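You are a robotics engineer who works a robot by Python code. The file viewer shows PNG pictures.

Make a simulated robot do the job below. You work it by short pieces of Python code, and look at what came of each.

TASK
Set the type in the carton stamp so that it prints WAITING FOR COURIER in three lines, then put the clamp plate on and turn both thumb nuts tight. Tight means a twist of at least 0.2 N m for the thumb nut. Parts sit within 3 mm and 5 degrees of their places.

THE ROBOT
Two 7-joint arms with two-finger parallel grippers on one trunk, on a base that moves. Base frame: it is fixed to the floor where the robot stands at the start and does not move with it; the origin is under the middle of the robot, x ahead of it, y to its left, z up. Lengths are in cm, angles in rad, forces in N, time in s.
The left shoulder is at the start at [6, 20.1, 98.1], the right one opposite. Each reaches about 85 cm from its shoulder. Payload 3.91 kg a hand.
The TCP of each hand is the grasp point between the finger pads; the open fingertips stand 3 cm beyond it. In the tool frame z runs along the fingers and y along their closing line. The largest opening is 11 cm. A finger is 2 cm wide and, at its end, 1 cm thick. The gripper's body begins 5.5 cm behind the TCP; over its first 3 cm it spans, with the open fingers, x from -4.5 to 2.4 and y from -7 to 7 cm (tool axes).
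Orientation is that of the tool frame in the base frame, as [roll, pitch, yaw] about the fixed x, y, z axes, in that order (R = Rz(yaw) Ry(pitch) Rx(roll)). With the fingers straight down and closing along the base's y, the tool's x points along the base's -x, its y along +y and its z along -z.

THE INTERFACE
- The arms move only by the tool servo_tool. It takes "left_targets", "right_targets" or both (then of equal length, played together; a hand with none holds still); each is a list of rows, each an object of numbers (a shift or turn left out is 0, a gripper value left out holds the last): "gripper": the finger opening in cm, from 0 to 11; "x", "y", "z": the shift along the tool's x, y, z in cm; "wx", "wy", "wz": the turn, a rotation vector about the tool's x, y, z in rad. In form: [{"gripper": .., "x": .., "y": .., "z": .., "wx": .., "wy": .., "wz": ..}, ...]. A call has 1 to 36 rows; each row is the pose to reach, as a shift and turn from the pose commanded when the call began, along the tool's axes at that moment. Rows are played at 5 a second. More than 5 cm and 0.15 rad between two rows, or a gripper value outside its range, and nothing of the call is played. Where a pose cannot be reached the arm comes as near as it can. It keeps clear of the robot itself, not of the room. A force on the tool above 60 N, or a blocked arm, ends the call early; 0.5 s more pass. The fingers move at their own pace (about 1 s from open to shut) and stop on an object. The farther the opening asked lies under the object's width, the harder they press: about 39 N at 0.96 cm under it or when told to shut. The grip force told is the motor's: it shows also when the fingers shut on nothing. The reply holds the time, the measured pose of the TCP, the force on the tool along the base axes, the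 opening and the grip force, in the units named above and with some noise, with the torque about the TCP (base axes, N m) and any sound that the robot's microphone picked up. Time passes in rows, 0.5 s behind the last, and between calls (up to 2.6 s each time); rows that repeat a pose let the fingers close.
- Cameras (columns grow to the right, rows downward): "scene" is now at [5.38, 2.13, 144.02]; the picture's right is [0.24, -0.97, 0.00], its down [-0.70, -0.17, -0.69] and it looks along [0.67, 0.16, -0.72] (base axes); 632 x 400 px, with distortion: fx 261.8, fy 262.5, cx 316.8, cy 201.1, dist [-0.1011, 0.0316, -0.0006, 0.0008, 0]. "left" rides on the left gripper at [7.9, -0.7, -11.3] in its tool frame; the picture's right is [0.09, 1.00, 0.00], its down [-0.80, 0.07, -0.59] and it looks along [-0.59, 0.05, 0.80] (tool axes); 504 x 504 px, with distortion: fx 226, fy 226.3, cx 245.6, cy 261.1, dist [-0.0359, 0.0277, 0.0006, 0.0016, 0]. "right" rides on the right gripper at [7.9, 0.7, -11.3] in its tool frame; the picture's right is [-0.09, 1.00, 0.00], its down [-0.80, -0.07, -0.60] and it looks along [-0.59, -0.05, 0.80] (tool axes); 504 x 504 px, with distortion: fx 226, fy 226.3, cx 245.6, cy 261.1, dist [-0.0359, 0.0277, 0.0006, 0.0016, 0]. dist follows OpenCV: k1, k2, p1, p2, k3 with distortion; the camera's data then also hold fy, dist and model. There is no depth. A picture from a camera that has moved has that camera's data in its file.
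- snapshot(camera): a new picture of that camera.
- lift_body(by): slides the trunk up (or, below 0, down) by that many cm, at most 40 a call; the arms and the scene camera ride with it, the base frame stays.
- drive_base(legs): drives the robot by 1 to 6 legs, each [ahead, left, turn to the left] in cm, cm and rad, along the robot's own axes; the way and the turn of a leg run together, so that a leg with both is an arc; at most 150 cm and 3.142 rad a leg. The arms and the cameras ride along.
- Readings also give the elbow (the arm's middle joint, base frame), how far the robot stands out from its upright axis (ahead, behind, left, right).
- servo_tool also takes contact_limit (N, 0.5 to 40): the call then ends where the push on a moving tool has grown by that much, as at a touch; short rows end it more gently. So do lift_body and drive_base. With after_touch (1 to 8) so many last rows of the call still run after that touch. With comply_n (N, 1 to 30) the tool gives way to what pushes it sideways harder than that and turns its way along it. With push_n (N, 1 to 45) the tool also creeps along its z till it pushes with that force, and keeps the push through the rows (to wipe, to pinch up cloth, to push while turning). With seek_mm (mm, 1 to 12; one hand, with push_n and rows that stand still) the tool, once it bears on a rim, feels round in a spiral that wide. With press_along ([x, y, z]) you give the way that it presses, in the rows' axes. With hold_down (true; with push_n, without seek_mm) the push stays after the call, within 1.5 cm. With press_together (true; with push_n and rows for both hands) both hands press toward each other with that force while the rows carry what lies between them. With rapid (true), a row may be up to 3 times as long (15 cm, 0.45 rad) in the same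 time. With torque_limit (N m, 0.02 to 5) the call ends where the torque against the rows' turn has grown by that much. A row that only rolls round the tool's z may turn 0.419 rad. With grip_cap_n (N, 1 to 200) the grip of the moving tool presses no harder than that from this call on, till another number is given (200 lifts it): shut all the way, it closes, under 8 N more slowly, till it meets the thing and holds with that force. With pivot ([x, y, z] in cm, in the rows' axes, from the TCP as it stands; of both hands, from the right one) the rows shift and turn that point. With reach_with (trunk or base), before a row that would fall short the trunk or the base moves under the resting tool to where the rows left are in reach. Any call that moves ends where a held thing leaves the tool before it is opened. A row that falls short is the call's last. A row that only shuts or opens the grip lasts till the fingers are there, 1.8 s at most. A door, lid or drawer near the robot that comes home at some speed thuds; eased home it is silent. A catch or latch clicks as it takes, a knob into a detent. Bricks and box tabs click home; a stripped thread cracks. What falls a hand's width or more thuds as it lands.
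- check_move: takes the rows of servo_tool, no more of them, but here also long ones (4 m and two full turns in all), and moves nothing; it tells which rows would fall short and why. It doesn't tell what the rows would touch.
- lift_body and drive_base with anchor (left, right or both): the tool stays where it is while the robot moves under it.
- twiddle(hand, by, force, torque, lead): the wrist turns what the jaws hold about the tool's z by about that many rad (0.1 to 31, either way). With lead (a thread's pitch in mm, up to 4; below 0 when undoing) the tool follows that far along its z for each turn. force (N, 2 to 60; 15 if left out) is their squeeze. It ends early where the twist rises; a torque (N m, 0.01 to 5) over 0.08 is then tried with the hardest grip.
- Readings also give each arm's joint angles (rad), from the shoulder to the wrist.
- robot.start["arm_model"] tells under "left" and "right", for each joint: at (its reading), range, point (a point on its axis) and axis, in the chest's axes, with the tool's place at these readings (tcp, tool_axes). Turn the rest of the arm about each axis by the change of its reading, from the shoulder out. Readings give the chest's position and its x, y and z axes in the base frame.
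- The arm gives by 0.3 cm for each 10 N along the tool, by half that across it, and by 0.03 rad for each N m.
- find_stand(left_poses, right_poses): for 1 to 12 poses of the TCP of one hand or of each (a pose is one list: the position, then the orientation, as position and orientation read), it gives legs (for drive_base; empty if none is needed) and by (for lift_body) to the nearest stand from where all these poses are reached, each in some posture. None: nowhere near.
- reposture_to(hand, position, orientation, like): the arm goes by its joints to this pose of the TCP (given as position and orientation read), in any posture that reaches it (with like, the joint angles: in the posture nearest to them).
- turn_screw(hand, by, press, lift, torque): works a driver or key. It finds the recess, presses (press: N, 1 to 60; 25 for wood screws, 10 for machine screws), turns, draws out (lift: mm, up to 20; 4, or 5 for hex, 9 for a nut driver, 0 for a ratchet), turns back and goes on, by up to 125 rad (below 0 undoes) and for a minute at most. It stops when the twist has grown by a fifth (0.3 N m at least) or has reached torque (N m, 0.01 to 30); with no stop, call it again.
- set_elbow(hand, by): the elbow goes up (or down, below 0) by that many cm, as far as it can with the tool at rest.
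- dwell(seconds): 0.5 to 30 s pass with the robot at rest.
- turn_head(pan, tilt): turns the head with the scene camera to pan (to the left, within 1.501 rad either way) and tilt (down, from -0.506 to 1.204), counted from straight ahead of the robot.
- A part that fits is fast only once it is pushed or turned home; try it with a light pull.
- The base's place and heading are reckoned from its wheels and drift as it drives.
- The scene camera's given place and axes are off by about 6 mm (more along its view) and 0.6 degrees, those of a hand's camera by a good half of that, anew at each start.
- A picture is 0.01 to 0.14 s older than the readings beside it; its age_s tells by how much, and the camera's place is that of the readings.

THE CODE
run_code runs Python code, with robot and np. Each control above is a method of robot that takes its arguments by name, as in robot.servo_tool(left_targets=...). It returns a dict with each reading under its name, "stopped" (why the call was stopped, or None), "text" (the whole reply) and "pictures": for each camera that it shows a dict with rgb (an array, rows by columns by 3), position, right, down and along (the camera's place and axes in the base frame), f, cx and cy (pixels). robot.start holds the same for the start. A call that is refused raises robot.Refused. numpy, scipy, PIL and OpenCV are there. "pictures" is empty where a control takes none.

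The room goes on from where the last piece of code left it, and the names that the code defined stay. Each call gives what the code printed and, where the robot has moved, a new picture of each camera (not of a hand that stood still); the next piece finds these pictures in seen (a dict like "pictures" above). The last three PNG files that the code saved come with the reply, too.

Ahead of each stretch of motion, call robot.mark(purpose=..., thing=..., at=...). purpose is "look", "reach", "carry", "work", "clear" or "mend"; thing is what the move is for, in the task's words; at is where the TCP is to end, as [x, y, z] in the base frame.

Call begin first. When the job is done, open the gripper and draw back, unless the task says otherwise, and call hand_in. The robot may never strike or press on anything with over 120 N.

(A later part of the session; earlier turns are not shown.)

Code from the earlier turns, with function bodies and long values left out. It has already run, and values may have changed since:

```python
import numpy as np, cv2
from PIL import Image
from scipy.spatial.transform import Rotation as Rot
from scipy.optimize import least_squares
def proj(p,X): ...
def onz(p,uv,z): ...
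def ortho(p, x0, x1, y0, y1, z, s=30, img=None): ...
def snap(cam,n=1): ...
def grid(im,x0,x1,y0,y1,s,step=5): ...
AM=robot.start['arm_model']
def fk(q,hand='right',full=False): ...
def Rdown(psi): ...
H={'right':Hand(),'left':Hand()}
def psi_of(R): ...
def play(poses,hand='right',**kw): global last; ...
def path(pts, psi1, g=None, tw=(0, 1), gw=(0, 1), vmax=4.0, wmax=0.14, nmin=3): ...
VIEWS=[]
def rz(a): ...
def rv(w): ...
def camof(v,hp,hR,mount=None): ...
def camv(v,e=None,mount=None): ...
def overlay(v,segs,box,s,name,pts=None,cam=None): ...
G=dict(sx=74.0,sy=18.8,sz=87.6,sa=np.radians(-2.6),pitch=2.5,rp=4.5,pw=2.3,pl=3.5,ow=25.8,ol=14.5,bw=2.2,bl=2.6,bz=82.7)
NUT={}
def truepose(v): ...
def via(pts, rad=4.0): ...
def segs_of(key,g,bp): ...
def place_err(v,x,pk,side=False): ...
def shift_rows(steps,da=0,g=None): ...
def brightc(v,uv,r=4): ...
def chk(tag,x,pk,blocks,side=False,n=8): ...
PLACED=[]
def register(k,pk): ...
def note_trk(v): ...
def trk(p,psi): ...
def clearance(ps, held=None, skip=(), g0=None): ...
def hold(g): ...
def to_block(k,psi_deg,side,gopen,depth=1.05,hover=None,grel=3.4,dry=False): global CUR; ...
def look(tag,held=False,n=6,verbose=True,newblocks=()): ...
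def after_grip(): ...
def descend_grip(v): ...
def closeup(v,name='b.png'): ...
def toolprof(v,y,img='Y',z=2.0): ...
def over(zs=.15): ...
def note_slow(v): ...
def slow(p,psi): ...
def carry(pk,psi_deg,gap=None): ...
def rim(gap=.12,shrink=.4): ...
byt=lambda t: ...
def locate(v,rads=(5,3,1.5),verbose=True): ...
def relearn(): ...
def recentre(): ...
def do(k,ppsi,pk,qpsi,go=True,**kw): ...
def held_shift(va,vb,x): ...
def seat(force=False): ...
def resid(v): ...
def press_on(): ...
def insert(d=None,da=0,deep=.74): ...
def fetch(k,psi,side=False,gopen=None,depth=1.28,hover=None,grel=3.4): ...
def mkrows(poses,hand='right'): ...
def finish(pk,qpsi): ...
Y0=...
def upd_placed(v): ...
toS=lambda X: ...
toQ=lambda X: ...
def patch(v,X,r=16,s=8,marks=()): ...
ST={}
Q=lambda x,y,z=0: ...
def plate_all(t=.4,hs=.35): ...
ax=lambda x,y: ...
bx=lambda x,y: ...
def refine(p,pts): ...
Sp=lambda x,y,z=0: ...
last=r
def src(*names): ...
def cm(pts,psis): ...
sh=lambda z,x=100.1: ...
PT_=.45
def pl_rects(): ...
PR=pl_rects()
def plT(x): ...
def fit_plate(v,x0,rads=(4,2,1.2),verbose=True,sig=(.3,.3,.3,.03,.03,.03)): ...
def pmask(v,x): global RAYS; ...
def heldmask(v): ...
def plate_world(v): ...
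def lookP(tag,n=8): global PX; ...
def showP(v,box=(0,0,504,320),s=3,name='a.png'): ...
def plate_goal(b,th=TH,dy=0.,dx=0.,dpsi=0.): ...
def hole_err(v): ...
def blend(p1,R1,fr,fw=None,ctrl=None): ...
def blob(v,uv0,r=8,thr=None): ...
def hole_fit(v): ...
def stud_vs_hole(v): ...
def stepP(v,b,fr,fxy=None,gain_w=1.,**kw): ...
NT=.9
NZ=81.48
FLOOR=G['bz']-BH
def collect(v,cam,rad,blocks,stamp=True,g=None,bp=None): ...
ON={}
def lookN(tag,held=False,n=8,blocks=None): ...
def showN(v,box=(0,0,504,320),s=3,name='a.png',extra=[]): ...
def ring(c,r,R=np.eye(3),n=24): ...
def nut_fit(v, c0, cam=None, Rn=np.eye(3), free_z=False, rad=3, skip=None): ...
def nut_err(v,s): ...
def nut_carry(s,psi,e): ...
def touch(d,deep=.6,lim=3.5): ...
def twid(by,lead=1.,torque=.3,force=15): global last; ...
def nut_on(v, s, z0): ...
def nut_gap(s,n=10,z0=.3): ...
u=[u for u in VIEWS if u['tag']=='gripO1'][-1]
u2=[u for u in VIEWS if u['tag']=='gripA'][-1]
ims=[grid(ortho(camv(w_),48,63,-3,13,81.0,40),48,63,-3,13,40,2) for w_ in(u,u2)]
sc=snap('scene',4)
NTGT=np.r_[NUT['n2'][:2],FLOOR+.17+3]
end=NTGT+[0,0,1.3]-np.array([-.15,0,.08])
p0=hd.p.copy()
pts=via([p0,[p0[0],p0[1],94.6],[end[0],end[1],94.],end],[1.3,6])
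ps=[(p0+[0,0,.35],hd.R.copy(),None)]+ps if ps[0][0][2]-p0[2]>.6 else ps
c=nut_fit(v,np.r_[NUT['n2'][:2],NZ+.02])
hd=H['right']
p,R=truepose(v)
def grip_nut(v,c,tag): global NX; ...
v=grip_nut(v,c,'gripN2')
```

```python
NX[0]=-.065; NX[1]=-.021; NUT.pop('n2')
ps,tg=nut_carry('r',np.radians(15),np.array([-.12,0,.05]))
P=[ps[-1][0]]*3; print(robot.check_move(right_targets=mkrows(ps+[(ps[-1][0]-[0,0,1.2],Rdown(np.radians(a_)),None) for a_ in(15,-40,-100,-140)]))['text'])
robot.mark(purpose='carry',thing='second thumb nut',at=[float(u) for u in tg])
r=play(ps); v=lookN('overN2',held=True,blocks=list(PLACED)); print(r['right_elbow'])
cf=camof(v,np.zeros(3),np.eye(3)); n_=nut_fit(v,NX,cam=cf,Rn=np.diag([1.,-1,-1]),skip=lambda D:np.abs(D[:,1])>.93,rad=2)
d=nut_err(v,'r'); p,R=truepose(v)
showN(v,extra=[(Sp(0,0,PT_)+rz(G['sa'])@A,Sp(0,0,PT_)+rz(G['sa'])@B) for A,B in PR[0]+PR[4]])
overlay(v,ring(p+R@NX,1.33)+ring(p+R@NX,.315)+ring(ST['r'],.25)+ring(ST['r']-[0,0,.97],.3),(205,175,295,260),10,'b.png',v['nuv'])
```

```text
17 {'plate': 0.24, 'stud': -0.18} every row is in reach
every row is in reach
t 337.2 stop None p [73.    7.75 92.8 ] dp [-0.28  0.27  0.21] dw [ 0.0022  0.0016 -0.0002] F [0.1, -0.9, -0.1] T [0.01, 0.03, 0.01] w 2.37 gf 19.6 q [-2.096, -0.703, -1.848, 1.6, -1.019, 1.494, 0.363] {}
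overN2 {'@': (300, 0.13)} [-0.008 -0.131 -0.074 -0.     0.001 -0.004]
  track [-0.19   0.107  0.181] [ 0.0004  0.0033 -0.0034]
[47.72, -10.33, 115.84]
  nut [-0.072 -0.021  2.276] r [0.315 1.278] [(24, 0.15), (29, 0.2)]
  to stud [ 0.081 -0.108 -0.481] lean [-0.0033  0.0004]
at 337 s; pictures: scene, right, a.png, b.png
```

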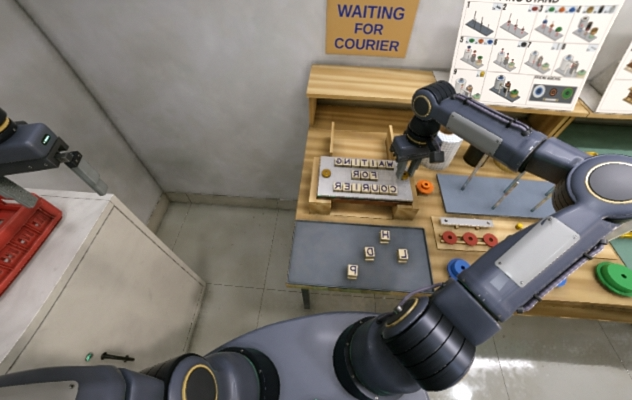

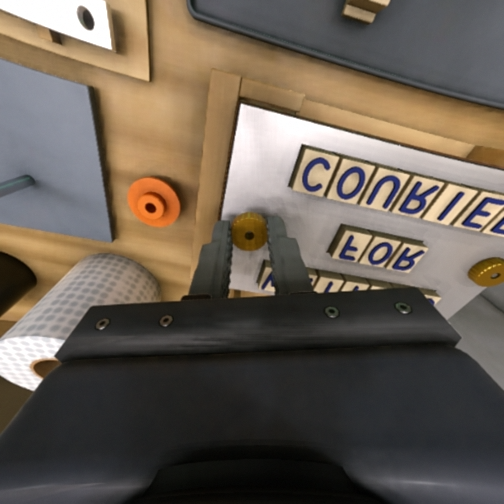

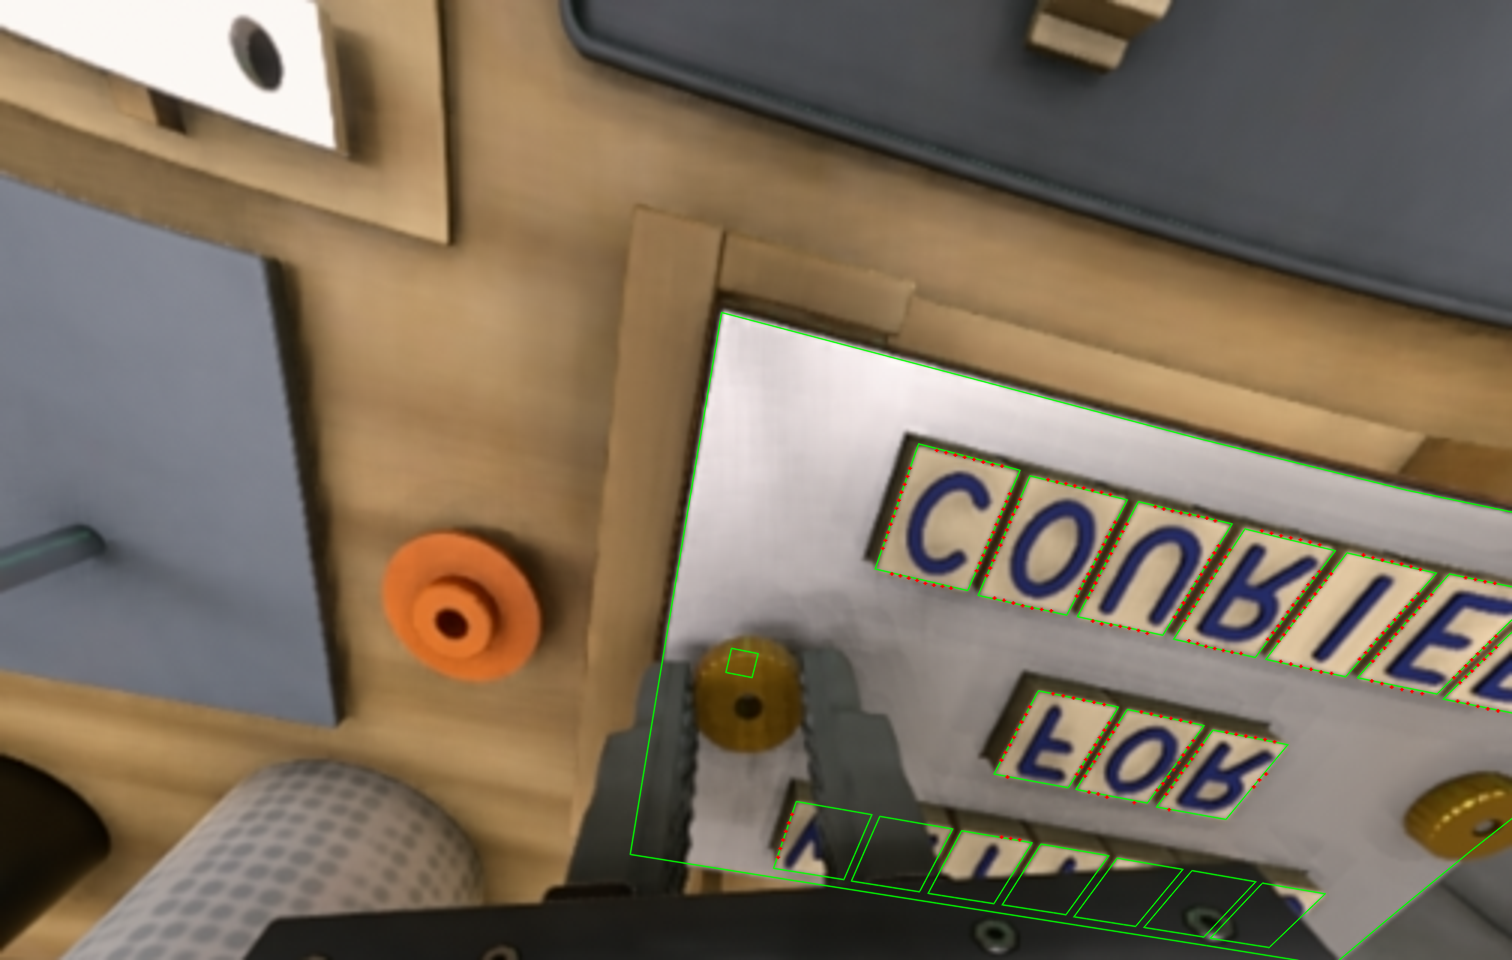

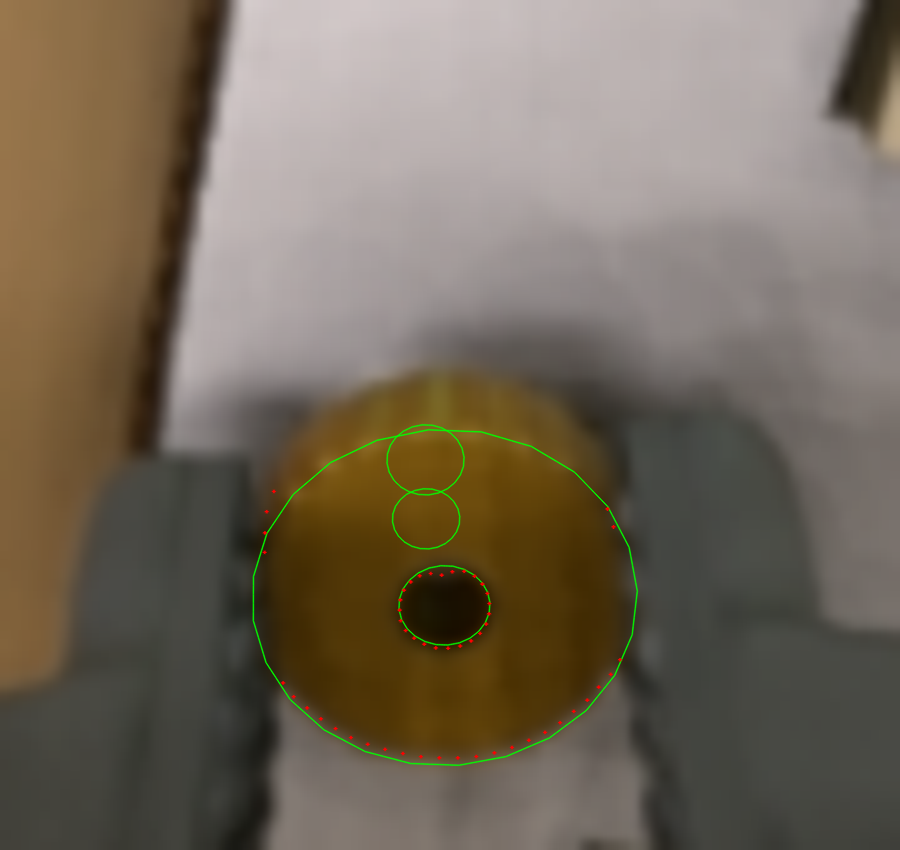

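```python
NX[0]=-.069; d=nut_err(v,'r')
r=play(shift_rows([[d[0]*.9,d[1]*.9,z] for z in((d[2]+.1)*.5,d[2]+.1)])); v=lookN('rimN2',held=True,blocks=list(PLACED)); d=nut_err(v,'r')
```

```text
to stud [ 0.077 -0.109 -0.481] lean [-0.0033  0.0004]
t 337.8 stop None p [73.24  7.72 92.41] dp [-0.1   0.34  0.2 ] dw [ 0.0022  0.0016 -0.0002] F [0.0, 0.4, 0.0] T [-0.01, 0.02, 0.02] w 2.37 gf 20.1 q [-2.1, -0.712, -1.854, 1.599, -1.026, 1.489, 0.365] {}
rimN2 {'@': (297, 0.12)} [-0.003 -0.116 -0.06  -0.     0.001 -0.004]
  track [-0.115  0.196  0.205] [ 0.0007  0.0028 -0.0043]
  to stud [-0.069 -0.102 -0.123] lean [-0.0028  0.0007]
at 338 s; pictures: scene, right
```

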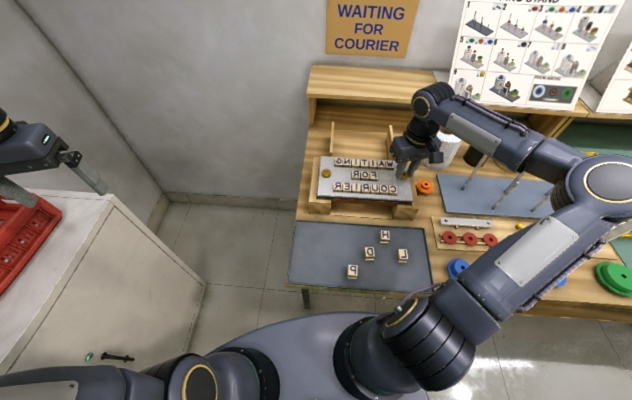

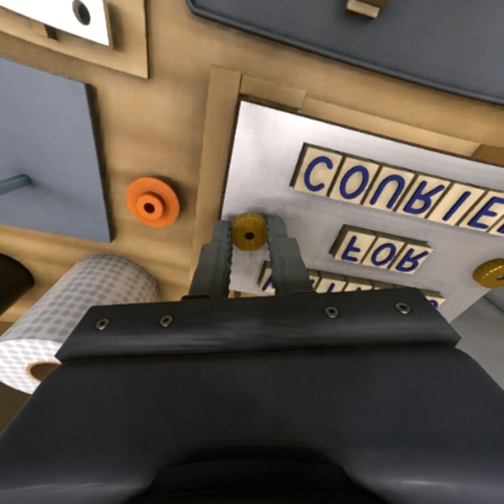

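```python
r=touch(np.array([-.045,-.08,d[2]]),deep=.7); v=lookN('tchN2',held=True,blocks=list(PLACED)); d=nut_err(v,'r'); p,R=truepose(v)
overlay(v,ring(p+R@NX,1.33)+ring(p+R@NX,.315)+ring(ST['r'],.25),(205,175,295,260),10,'b.png')
```

```text
t 339.4 stop stopped in row 5 (right hand): the force on the tool changed by as much as was asked; the commanded pose now lies on the row's line, as far along as the tool got p [73.18  7.62 91.8 ] dp [0. 0. 0.] dw [0. 0. 0.] F [0.6, 0.4, -2.6] T [-0.03, 0.01, -0.03] w 2.35 gf 19.4 q [-2.094, -0.719, -1.859, 1.609, -1.035, 1.475, 0.367] {}
tchN2 {'@': (283, 0.13)} [ 0.099 -0.14  -0.019  0.     0.    -0.003]
  track [-0.08   0.163  0.178] [ 0.0014  0.003  -0.0033]
  to stud [-0.059  0.01   0.519] lean [-0.003   0.0014]
at 339 s; pictures: scene, right, b.png
```

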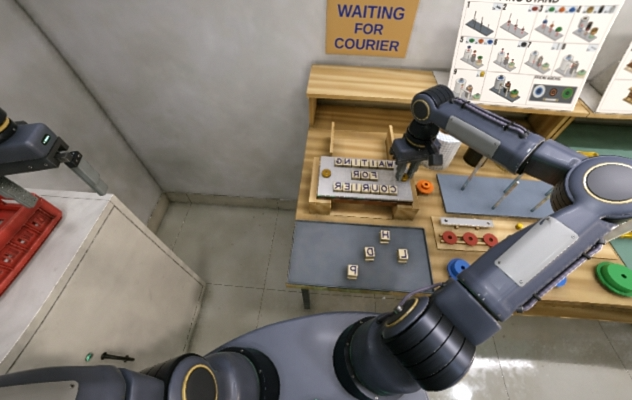

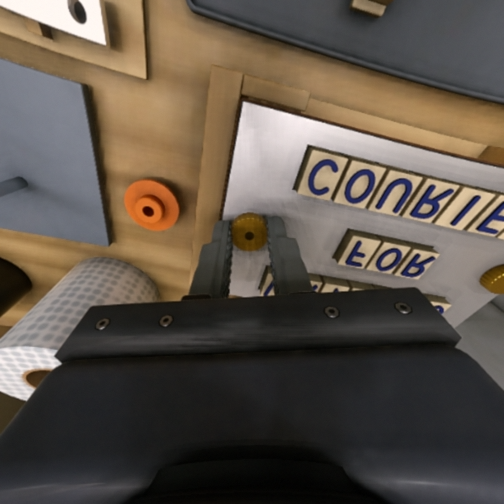

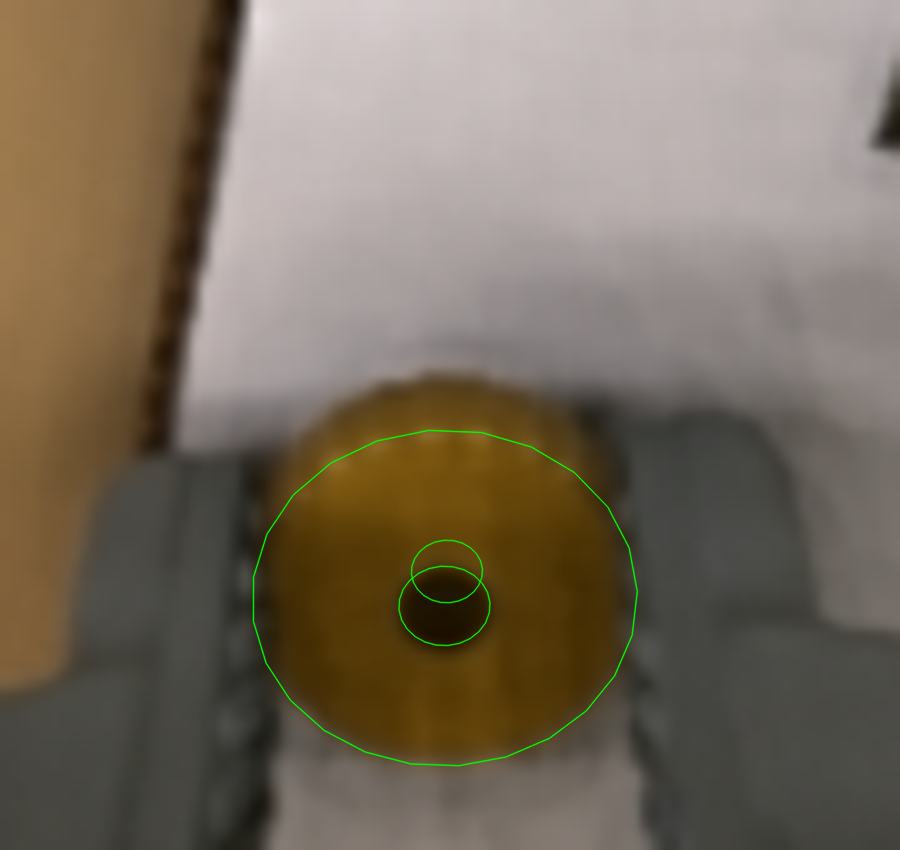

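```python
robot.mark(purpose='work',thing='thumb nut (right)',at=[float(u) for u in ST['r']+[0,0,2.3]])
r=twid(31); print(r['stopped']); ON['r']=.1; v,z=nut_gap('r',z0=0)
```

```text
['clock: 398.6', 'right_position: [73.18, 7.7, 91.47]', 'right_orientation: [3.137, 0.002, 0.945]', 'right_force: [-0.1, -1.0, -0.1]', 'right_mean force: [-0.06, 0.11, -0.23]', 'right_torque: [-0.03, -0.03, 0.01]', 'right_grip_width: 3.72', 'right_finger_force: 0.2', 'right_joint angles: [-2.222, -0.557, -2.154, 1.618, -0.85, 1.309, 2.717]', 'right_elbow: [46.37, -7.39, 120.14]', 'fingers rolled: 18.151', 'strokes: 7']
None
  fit 605 0.24 [ 0.09  -0.155  0.048 -0.     0.001 -0.002] [73.231  7.431 91.551]
  nut [73.175  7.371 89.116] r [0.343 1.298] [(21, 0.17), (60, 0.11)]
  nut top over tip 0.197 gap to plate 0.267 side [ 0.023 -0.018] tips over plate 0.405 axis off [-0.006 -0.049]
at 399 s; pictures: scene, right, a.png, b.png
```

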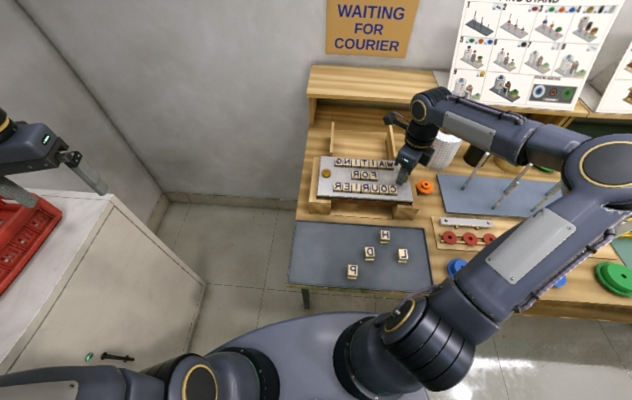

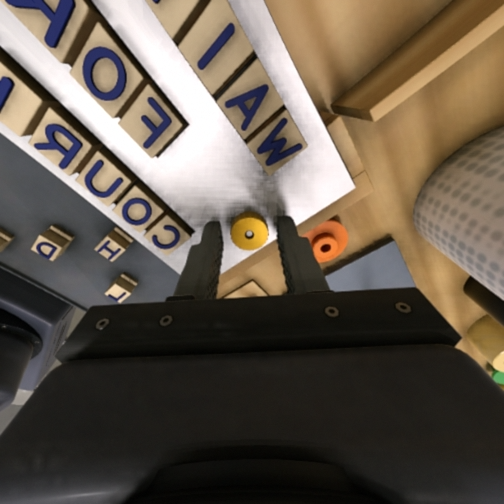

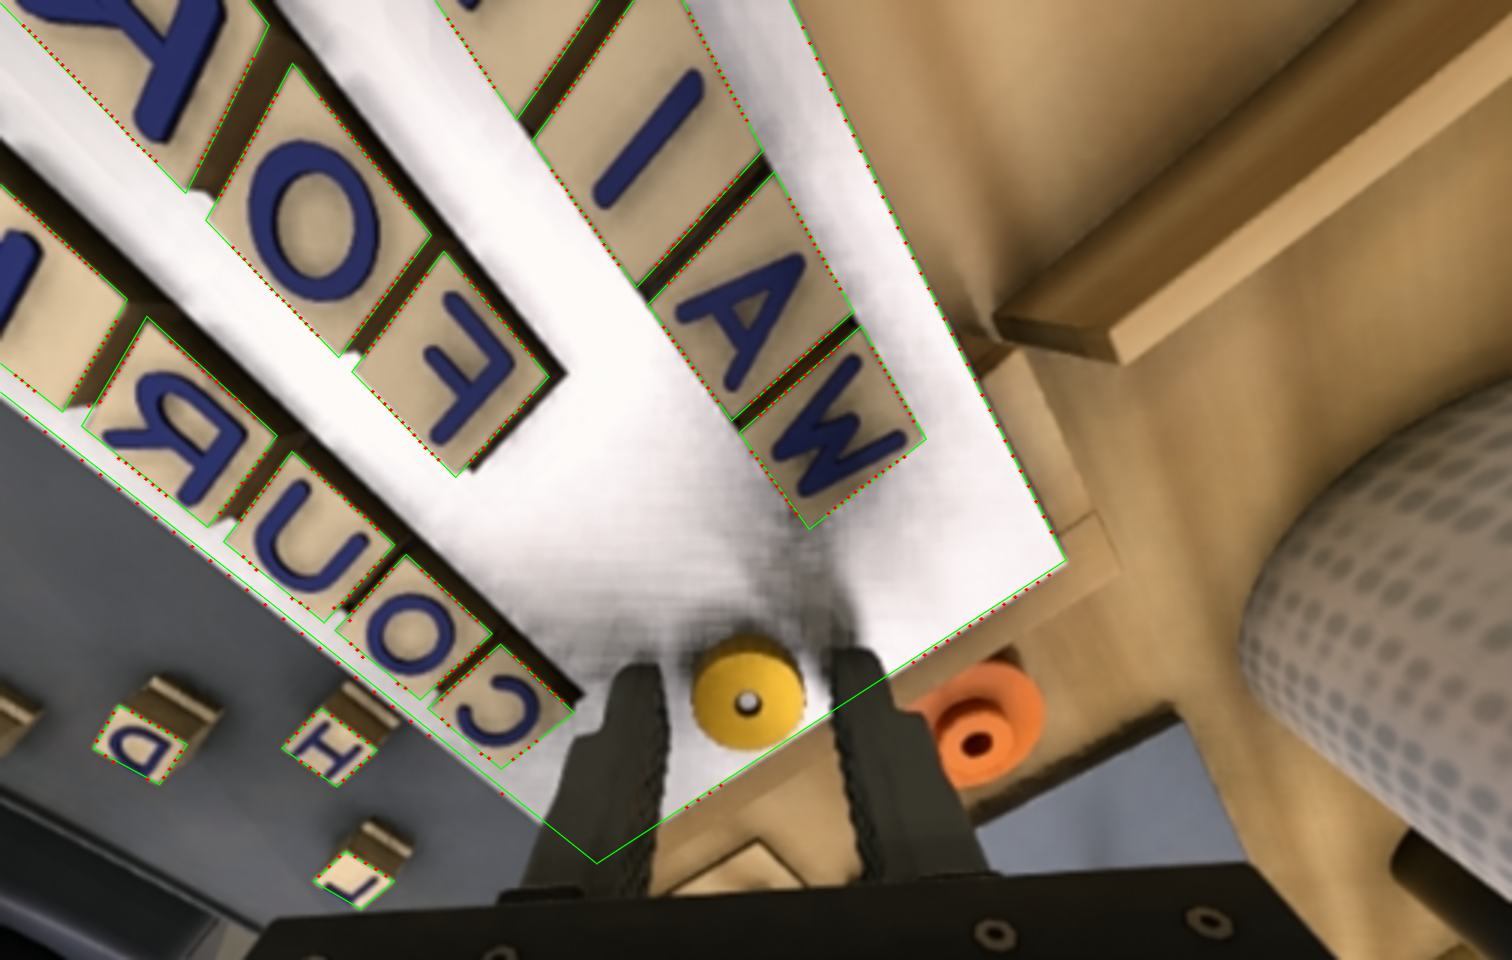

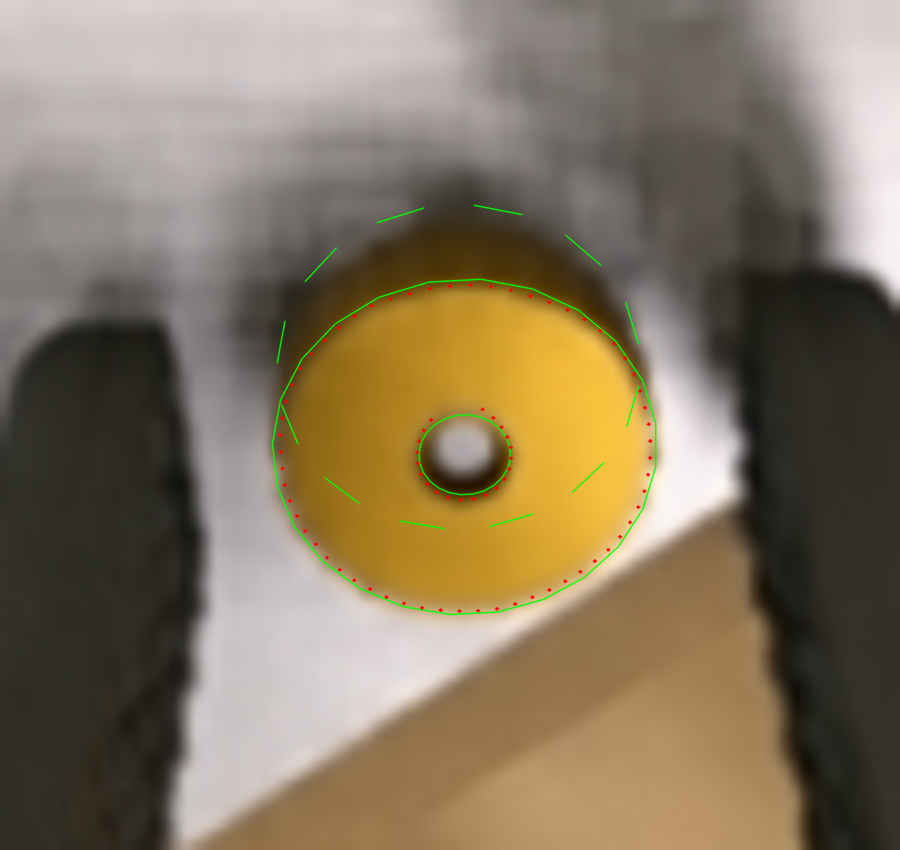

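```python
r=twid(20); print(r['stopped']); v,z=nut_gap('r',z0=0)
```

```text
['clock: 453.8', 'right_position: [73.18, 7.55, 91.54]', 'right_orientation: [-3.136, 0.005, -2.983]', 'right_force: [0.2, 0.4, -0.1]', 'right_mean force: [0.08, 0.27, -0.19]', 'right_torque: [0.0, -0.04, 0.01]', 'right_grip_width: 3.68', 'right_finger_force: 0.1', 'right_joint angles: [-2.072, -0.757, -1.805, 1.625, -1.086, 1.499, 0.501]', 'right_elbow: [48.17, -11.41, 114.33]', 'fingers rolled: 10.193', 'strokes: 6', 'stopped: the twist at the wrist rose to the torque asked for']
the twist at the wrist rose to the torque asked for
  fit 358 0.18 [ 0.046 -0.103 -0.003  0.001  0.001 -0.001] [73.192  7.473 91.5  ]
  nut [73.247  7.462 89.116] r [0.344 1.316] [(24, 0.21), (55, 0.1)]
  nut top over tip 0.037 gap to plate 0.107 side [ 0.002 -0.018] tips over plate 0.354 axis off [-0.014 -0.033]
at 454 s; pictures: scene, right, a.png, b.png
```

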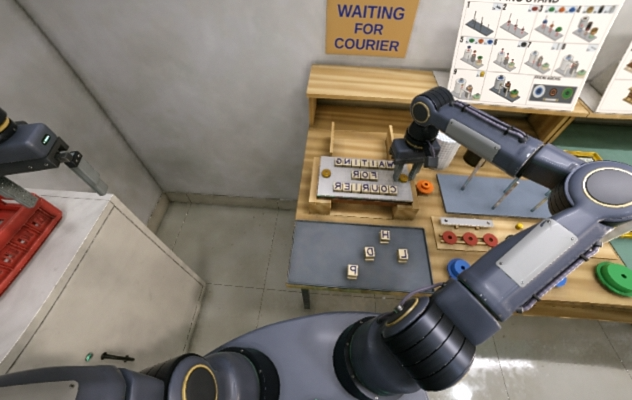

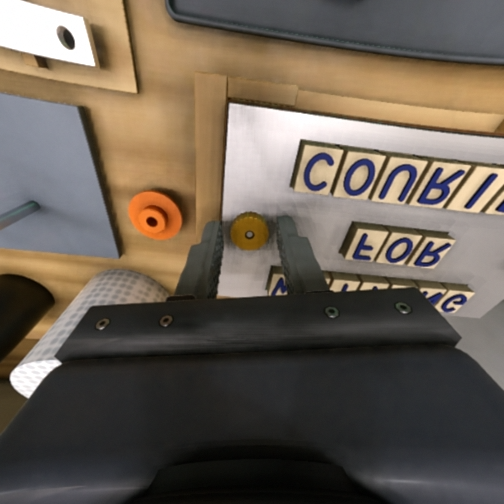

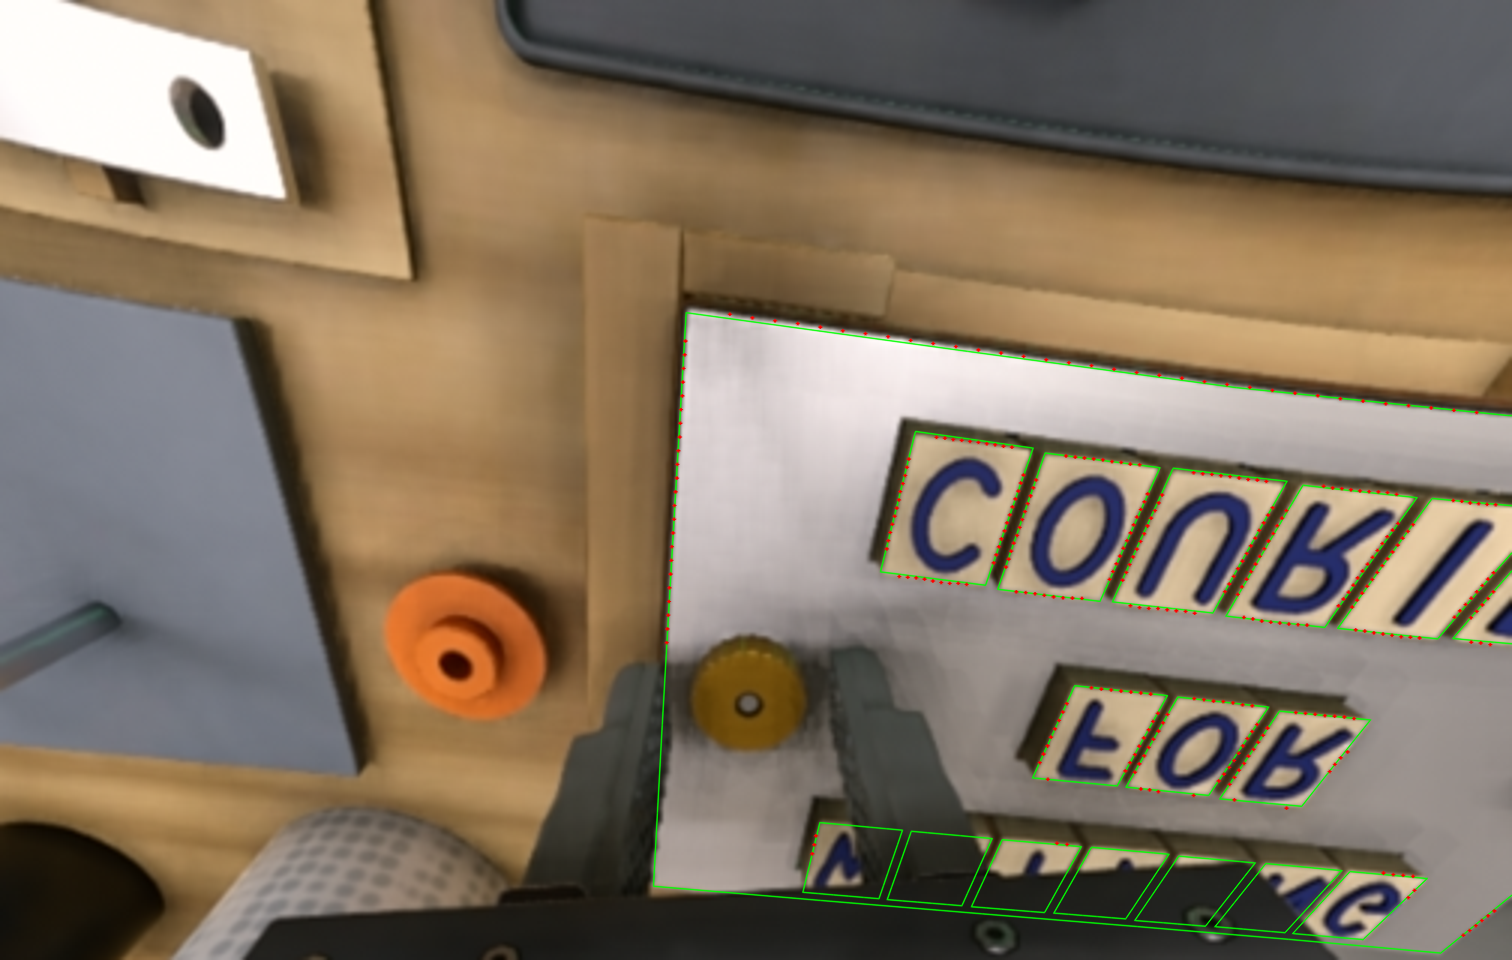

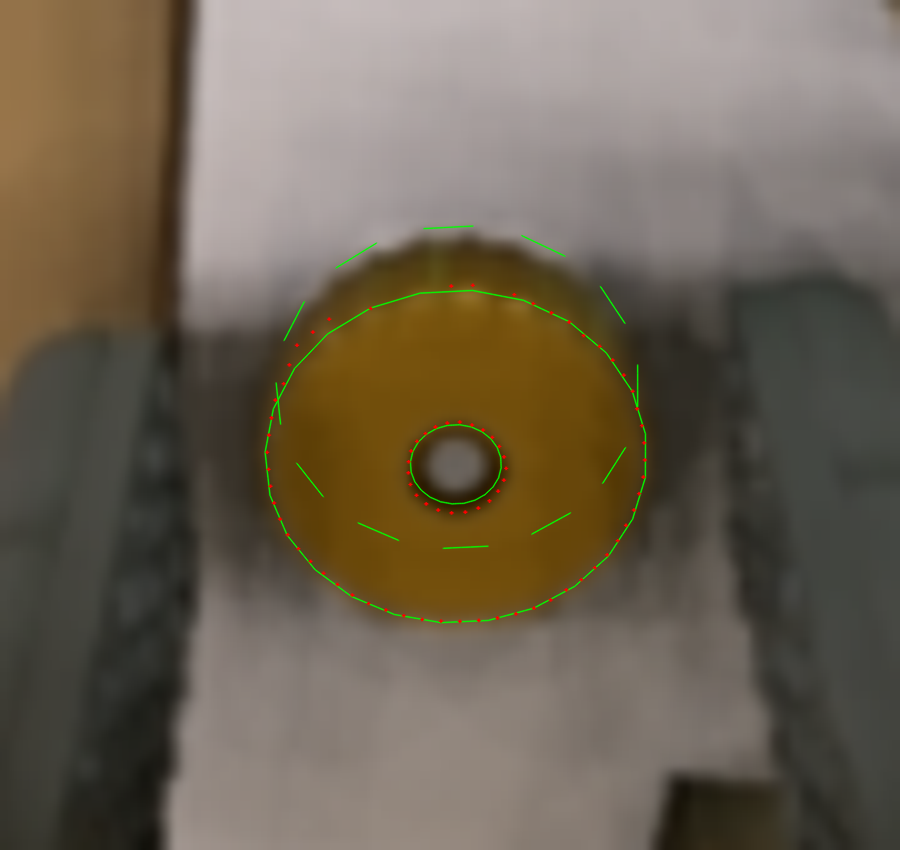

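```python
ON['r']=.05; hd=H['right']; p,R=truepose(v); hd.p=p-np.array([-.1,.1,.15]); hd.psi=hd.psi_to=psi_of(R); hd.R=Rdown(hd.psi); p0=hd.p.copy()
LT=ST['l']+[0,0,-1.42+PT_+.3+3]; end=LT+[0,0,1.1]-np.array([-.08,.1,.12])
pts=via([p0,[p0[0],p0[1],93.9],[end[0],end[1],93.9],end],[1.0,.9])
ps=[(p0+[0,0,.3],hd.R.copy(),None)]+path(pts,np.radians(45),tw=(.1,.9),vmax=3.6)
print(np.round([p_ for p_,_,_ in ps],1),clearance(ps))
t_=robot.check_move(right_targets=mkrows(ps+[(LT,Rdown(np.radians(a_)),None) for a_ in(45,-20)]))['text']; print(t_)
assert t_=='every row is in reach'
robot.mark(purpose='reach',thing='thumb nut (left), final pass',at=[float(u) for u in LT])
r=play(ps); print(r['right_elbow']); v,z=nut_gap('l',z0=0)
```

```text
[[73.3  7.4 91.7]
 [73.3  7.4 92. ]
 [73.3  7.8 93.7]
 [73.4 10.9 93.9]
 [73.6 14.3 93.9]
 [73.7 17.7 93.9]
 [73.9 21.1 93.9]
 [74.  24.5 93.9]
 [74.1 27.6 93.9]
 [74.2 29.1 93.1]
 [74.2 29.1 92.4]] {'plate': 0.13}
right hand would fall short: row 6, 7, 8, 9, 10, 11, 12, 13 (row 6: joint 1 at its end (1 is at the shoulder); short by 2.7 cm and 0.087 rad; another posture of the arm reaches the last pose; with reach_with the robot looks for a place from which the rows are in reach)
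Traceback (most recent call last):
  File "code117", line 7, in <module>
    assert t_=='every row is in reach'
           ^^^^^^^^^^^^^^^^^^^^^^^^^^^
AssertionError
at 454 s; pictures: scene
```

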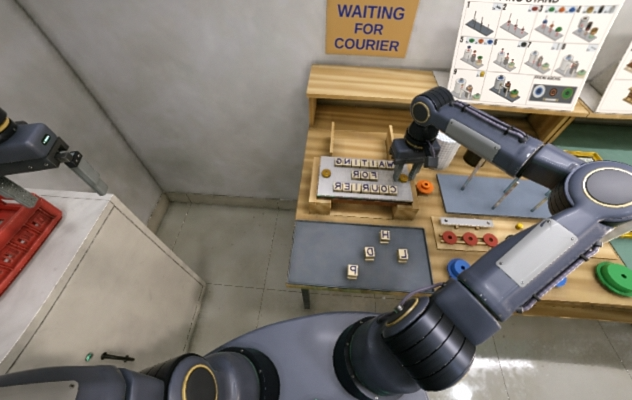

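```python
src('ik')
Cp=np.array(last['chest position']); Ca=np.array(last['chest axes']).T; q0=np.array(last['right_joint angles']); rng=np.array(AM['right']['range'])
def fkb(q):
    p,R,pts=fk(q,'right',True); return Cp+Ca@p,Ca@R,Cp+pts@Ca.T
print(np.round(fkb(q0)[0],1),np.round(fkb(q0)[2],1))
def ikq(p,R,q1,qi):
    def f(x):
        q=np.r_[q1,x]; p_,R_,_=fkb(q); return np.r_[p_-p,20*Rot.from_matrix(R_@R.T).as_rotvec()]
    s=least_squares(f,np.clip(qi[1:],rng[1:,0]+.01,rng[1:,1]-.01),bounds=(rng[1:,0],rng[1:,1])); return np.r_[q1,s.x],np.linalg.norm(s.fun)
for y in(7.5,18,29.2):
    qi=q0.copy()
    for q1 in(-2.2,-2.05,-1.9,-1.7):
        qi,e=ikq(np.array([74,y,92.]),Rdown(.3),q1,qi); print(y,np.round(qi,2),round(e,2),np.round(fkb(qi)[2][3],1))
```

```text
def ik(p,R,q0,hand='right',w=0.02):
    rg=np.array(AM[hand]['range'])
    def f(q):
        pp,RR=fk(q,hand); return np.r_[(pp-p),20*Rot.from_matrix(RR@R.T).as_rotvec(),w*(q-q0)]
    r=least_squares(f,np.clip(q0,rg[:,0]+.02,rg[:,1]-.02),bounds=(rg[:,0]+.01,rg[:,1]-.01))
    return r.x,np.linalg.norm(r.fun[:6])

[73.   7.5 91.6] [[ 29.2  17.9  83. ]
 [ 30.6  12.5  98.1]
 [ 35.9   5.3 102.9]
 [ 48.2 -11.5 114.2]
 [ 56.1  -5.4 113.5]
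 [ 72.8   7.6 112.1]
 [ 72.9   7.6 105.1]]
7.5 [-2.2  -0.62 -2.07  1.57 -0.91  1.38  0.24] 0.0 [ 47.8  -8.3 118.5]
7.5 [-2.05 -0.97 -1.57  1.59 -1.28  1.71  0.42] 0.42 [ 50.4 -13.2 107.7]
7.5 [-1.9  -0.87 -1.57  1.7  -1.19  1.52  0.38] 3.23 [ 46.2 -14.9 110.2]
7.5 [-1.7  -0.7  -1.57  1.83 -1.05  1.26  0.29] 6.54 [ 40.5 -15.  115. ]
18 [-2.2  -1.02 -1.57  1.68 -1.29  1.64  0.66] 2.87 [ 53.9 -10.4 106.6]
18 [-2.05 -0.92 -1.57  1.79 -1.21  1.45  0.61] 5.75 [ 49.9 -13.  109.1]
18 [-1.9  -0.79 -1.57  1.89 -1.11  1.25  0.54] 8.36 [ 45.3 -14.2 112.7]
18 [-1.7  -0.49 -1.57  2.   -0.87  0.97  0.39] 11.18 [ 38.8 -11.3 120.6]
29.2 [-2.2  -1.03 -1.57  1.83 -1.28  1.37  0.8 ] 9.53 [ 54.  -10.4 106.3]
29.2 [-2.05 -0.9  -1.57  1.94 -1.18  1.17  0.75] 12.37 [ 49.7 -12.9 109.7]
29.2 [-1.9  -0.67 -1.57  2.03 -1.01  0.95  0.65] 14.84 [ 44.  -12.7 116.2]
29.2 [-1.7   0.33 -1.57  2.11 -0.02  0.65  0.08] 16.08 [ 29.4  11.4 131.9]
at 454 s; pictures: none, as the robot has not moved
```

```python
hd=H['right']; p0=hd.p.copy(); end=np.array([62.,2.,103.])
pts=via([p0,[p0[0],p0[1],98.],end],[4.0])
ps=[(p0+[0,0,.3],hd.R.copy(),None)]+path(pts,hd.psi,g=5.,gw=(.3,.9),vmax=3.6)
t_=robot.check_move(right_targets=mkrows(ps))['text']; print(t_,np.round([p_ for p_,_,_ in ps],1))
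assert t_=='every row is in reach'
robot.mark(purpose='clear',thing='carton stamp',at=[float(u) for u in end])
r=play(ps)
sc=snap('scene',10); Image.fromarray(sc['rgb'][110:300,280:470]).resize((1330,1330),Image.LANCZOS).save('a.png')
im=np.array(ortho(sc,64,84,3,34,G['sz']+1.5,36)); Image.fromarray(im[:,::-1]).save('b.png')
Image.fromarray(np.concatenate([robot.start['pictures']['scene']['rgb'],sc['rgb']],0)).resize((1264,1600),Image.LANCZOS).save('c.png')
```

```text
every row is in reach [[ 73.3   7.4  91.7]
 [ 73.3   7.4  92. ]
 [ 73.3   7.4  94.1]
 [ 72.4   7.   97.2]
 [ 70.    5.8  99.4]
 [ 67.1   4.4 100.8]
 [ 64.3   3.1 102. ]
 [ 62.6   2.3 102.7]
 [ 62.    2.  103. ]]
t 456.5 stop None p [ 61.79   2.32 103.05] dp [-0.21  0.32  0.05] dw [-0.0044 -0.0078  0.0013] F [1.2, -0.4, -0.3] T [0.0, 0.0, -0.03] w 4.99 gf 0.3 q [-1.415, -0.508, -1.178, 1.766, -0.813, 1.67, 0.347] {}
at 456 s; pictures: scene, right, a.png, b.png, c.png
```

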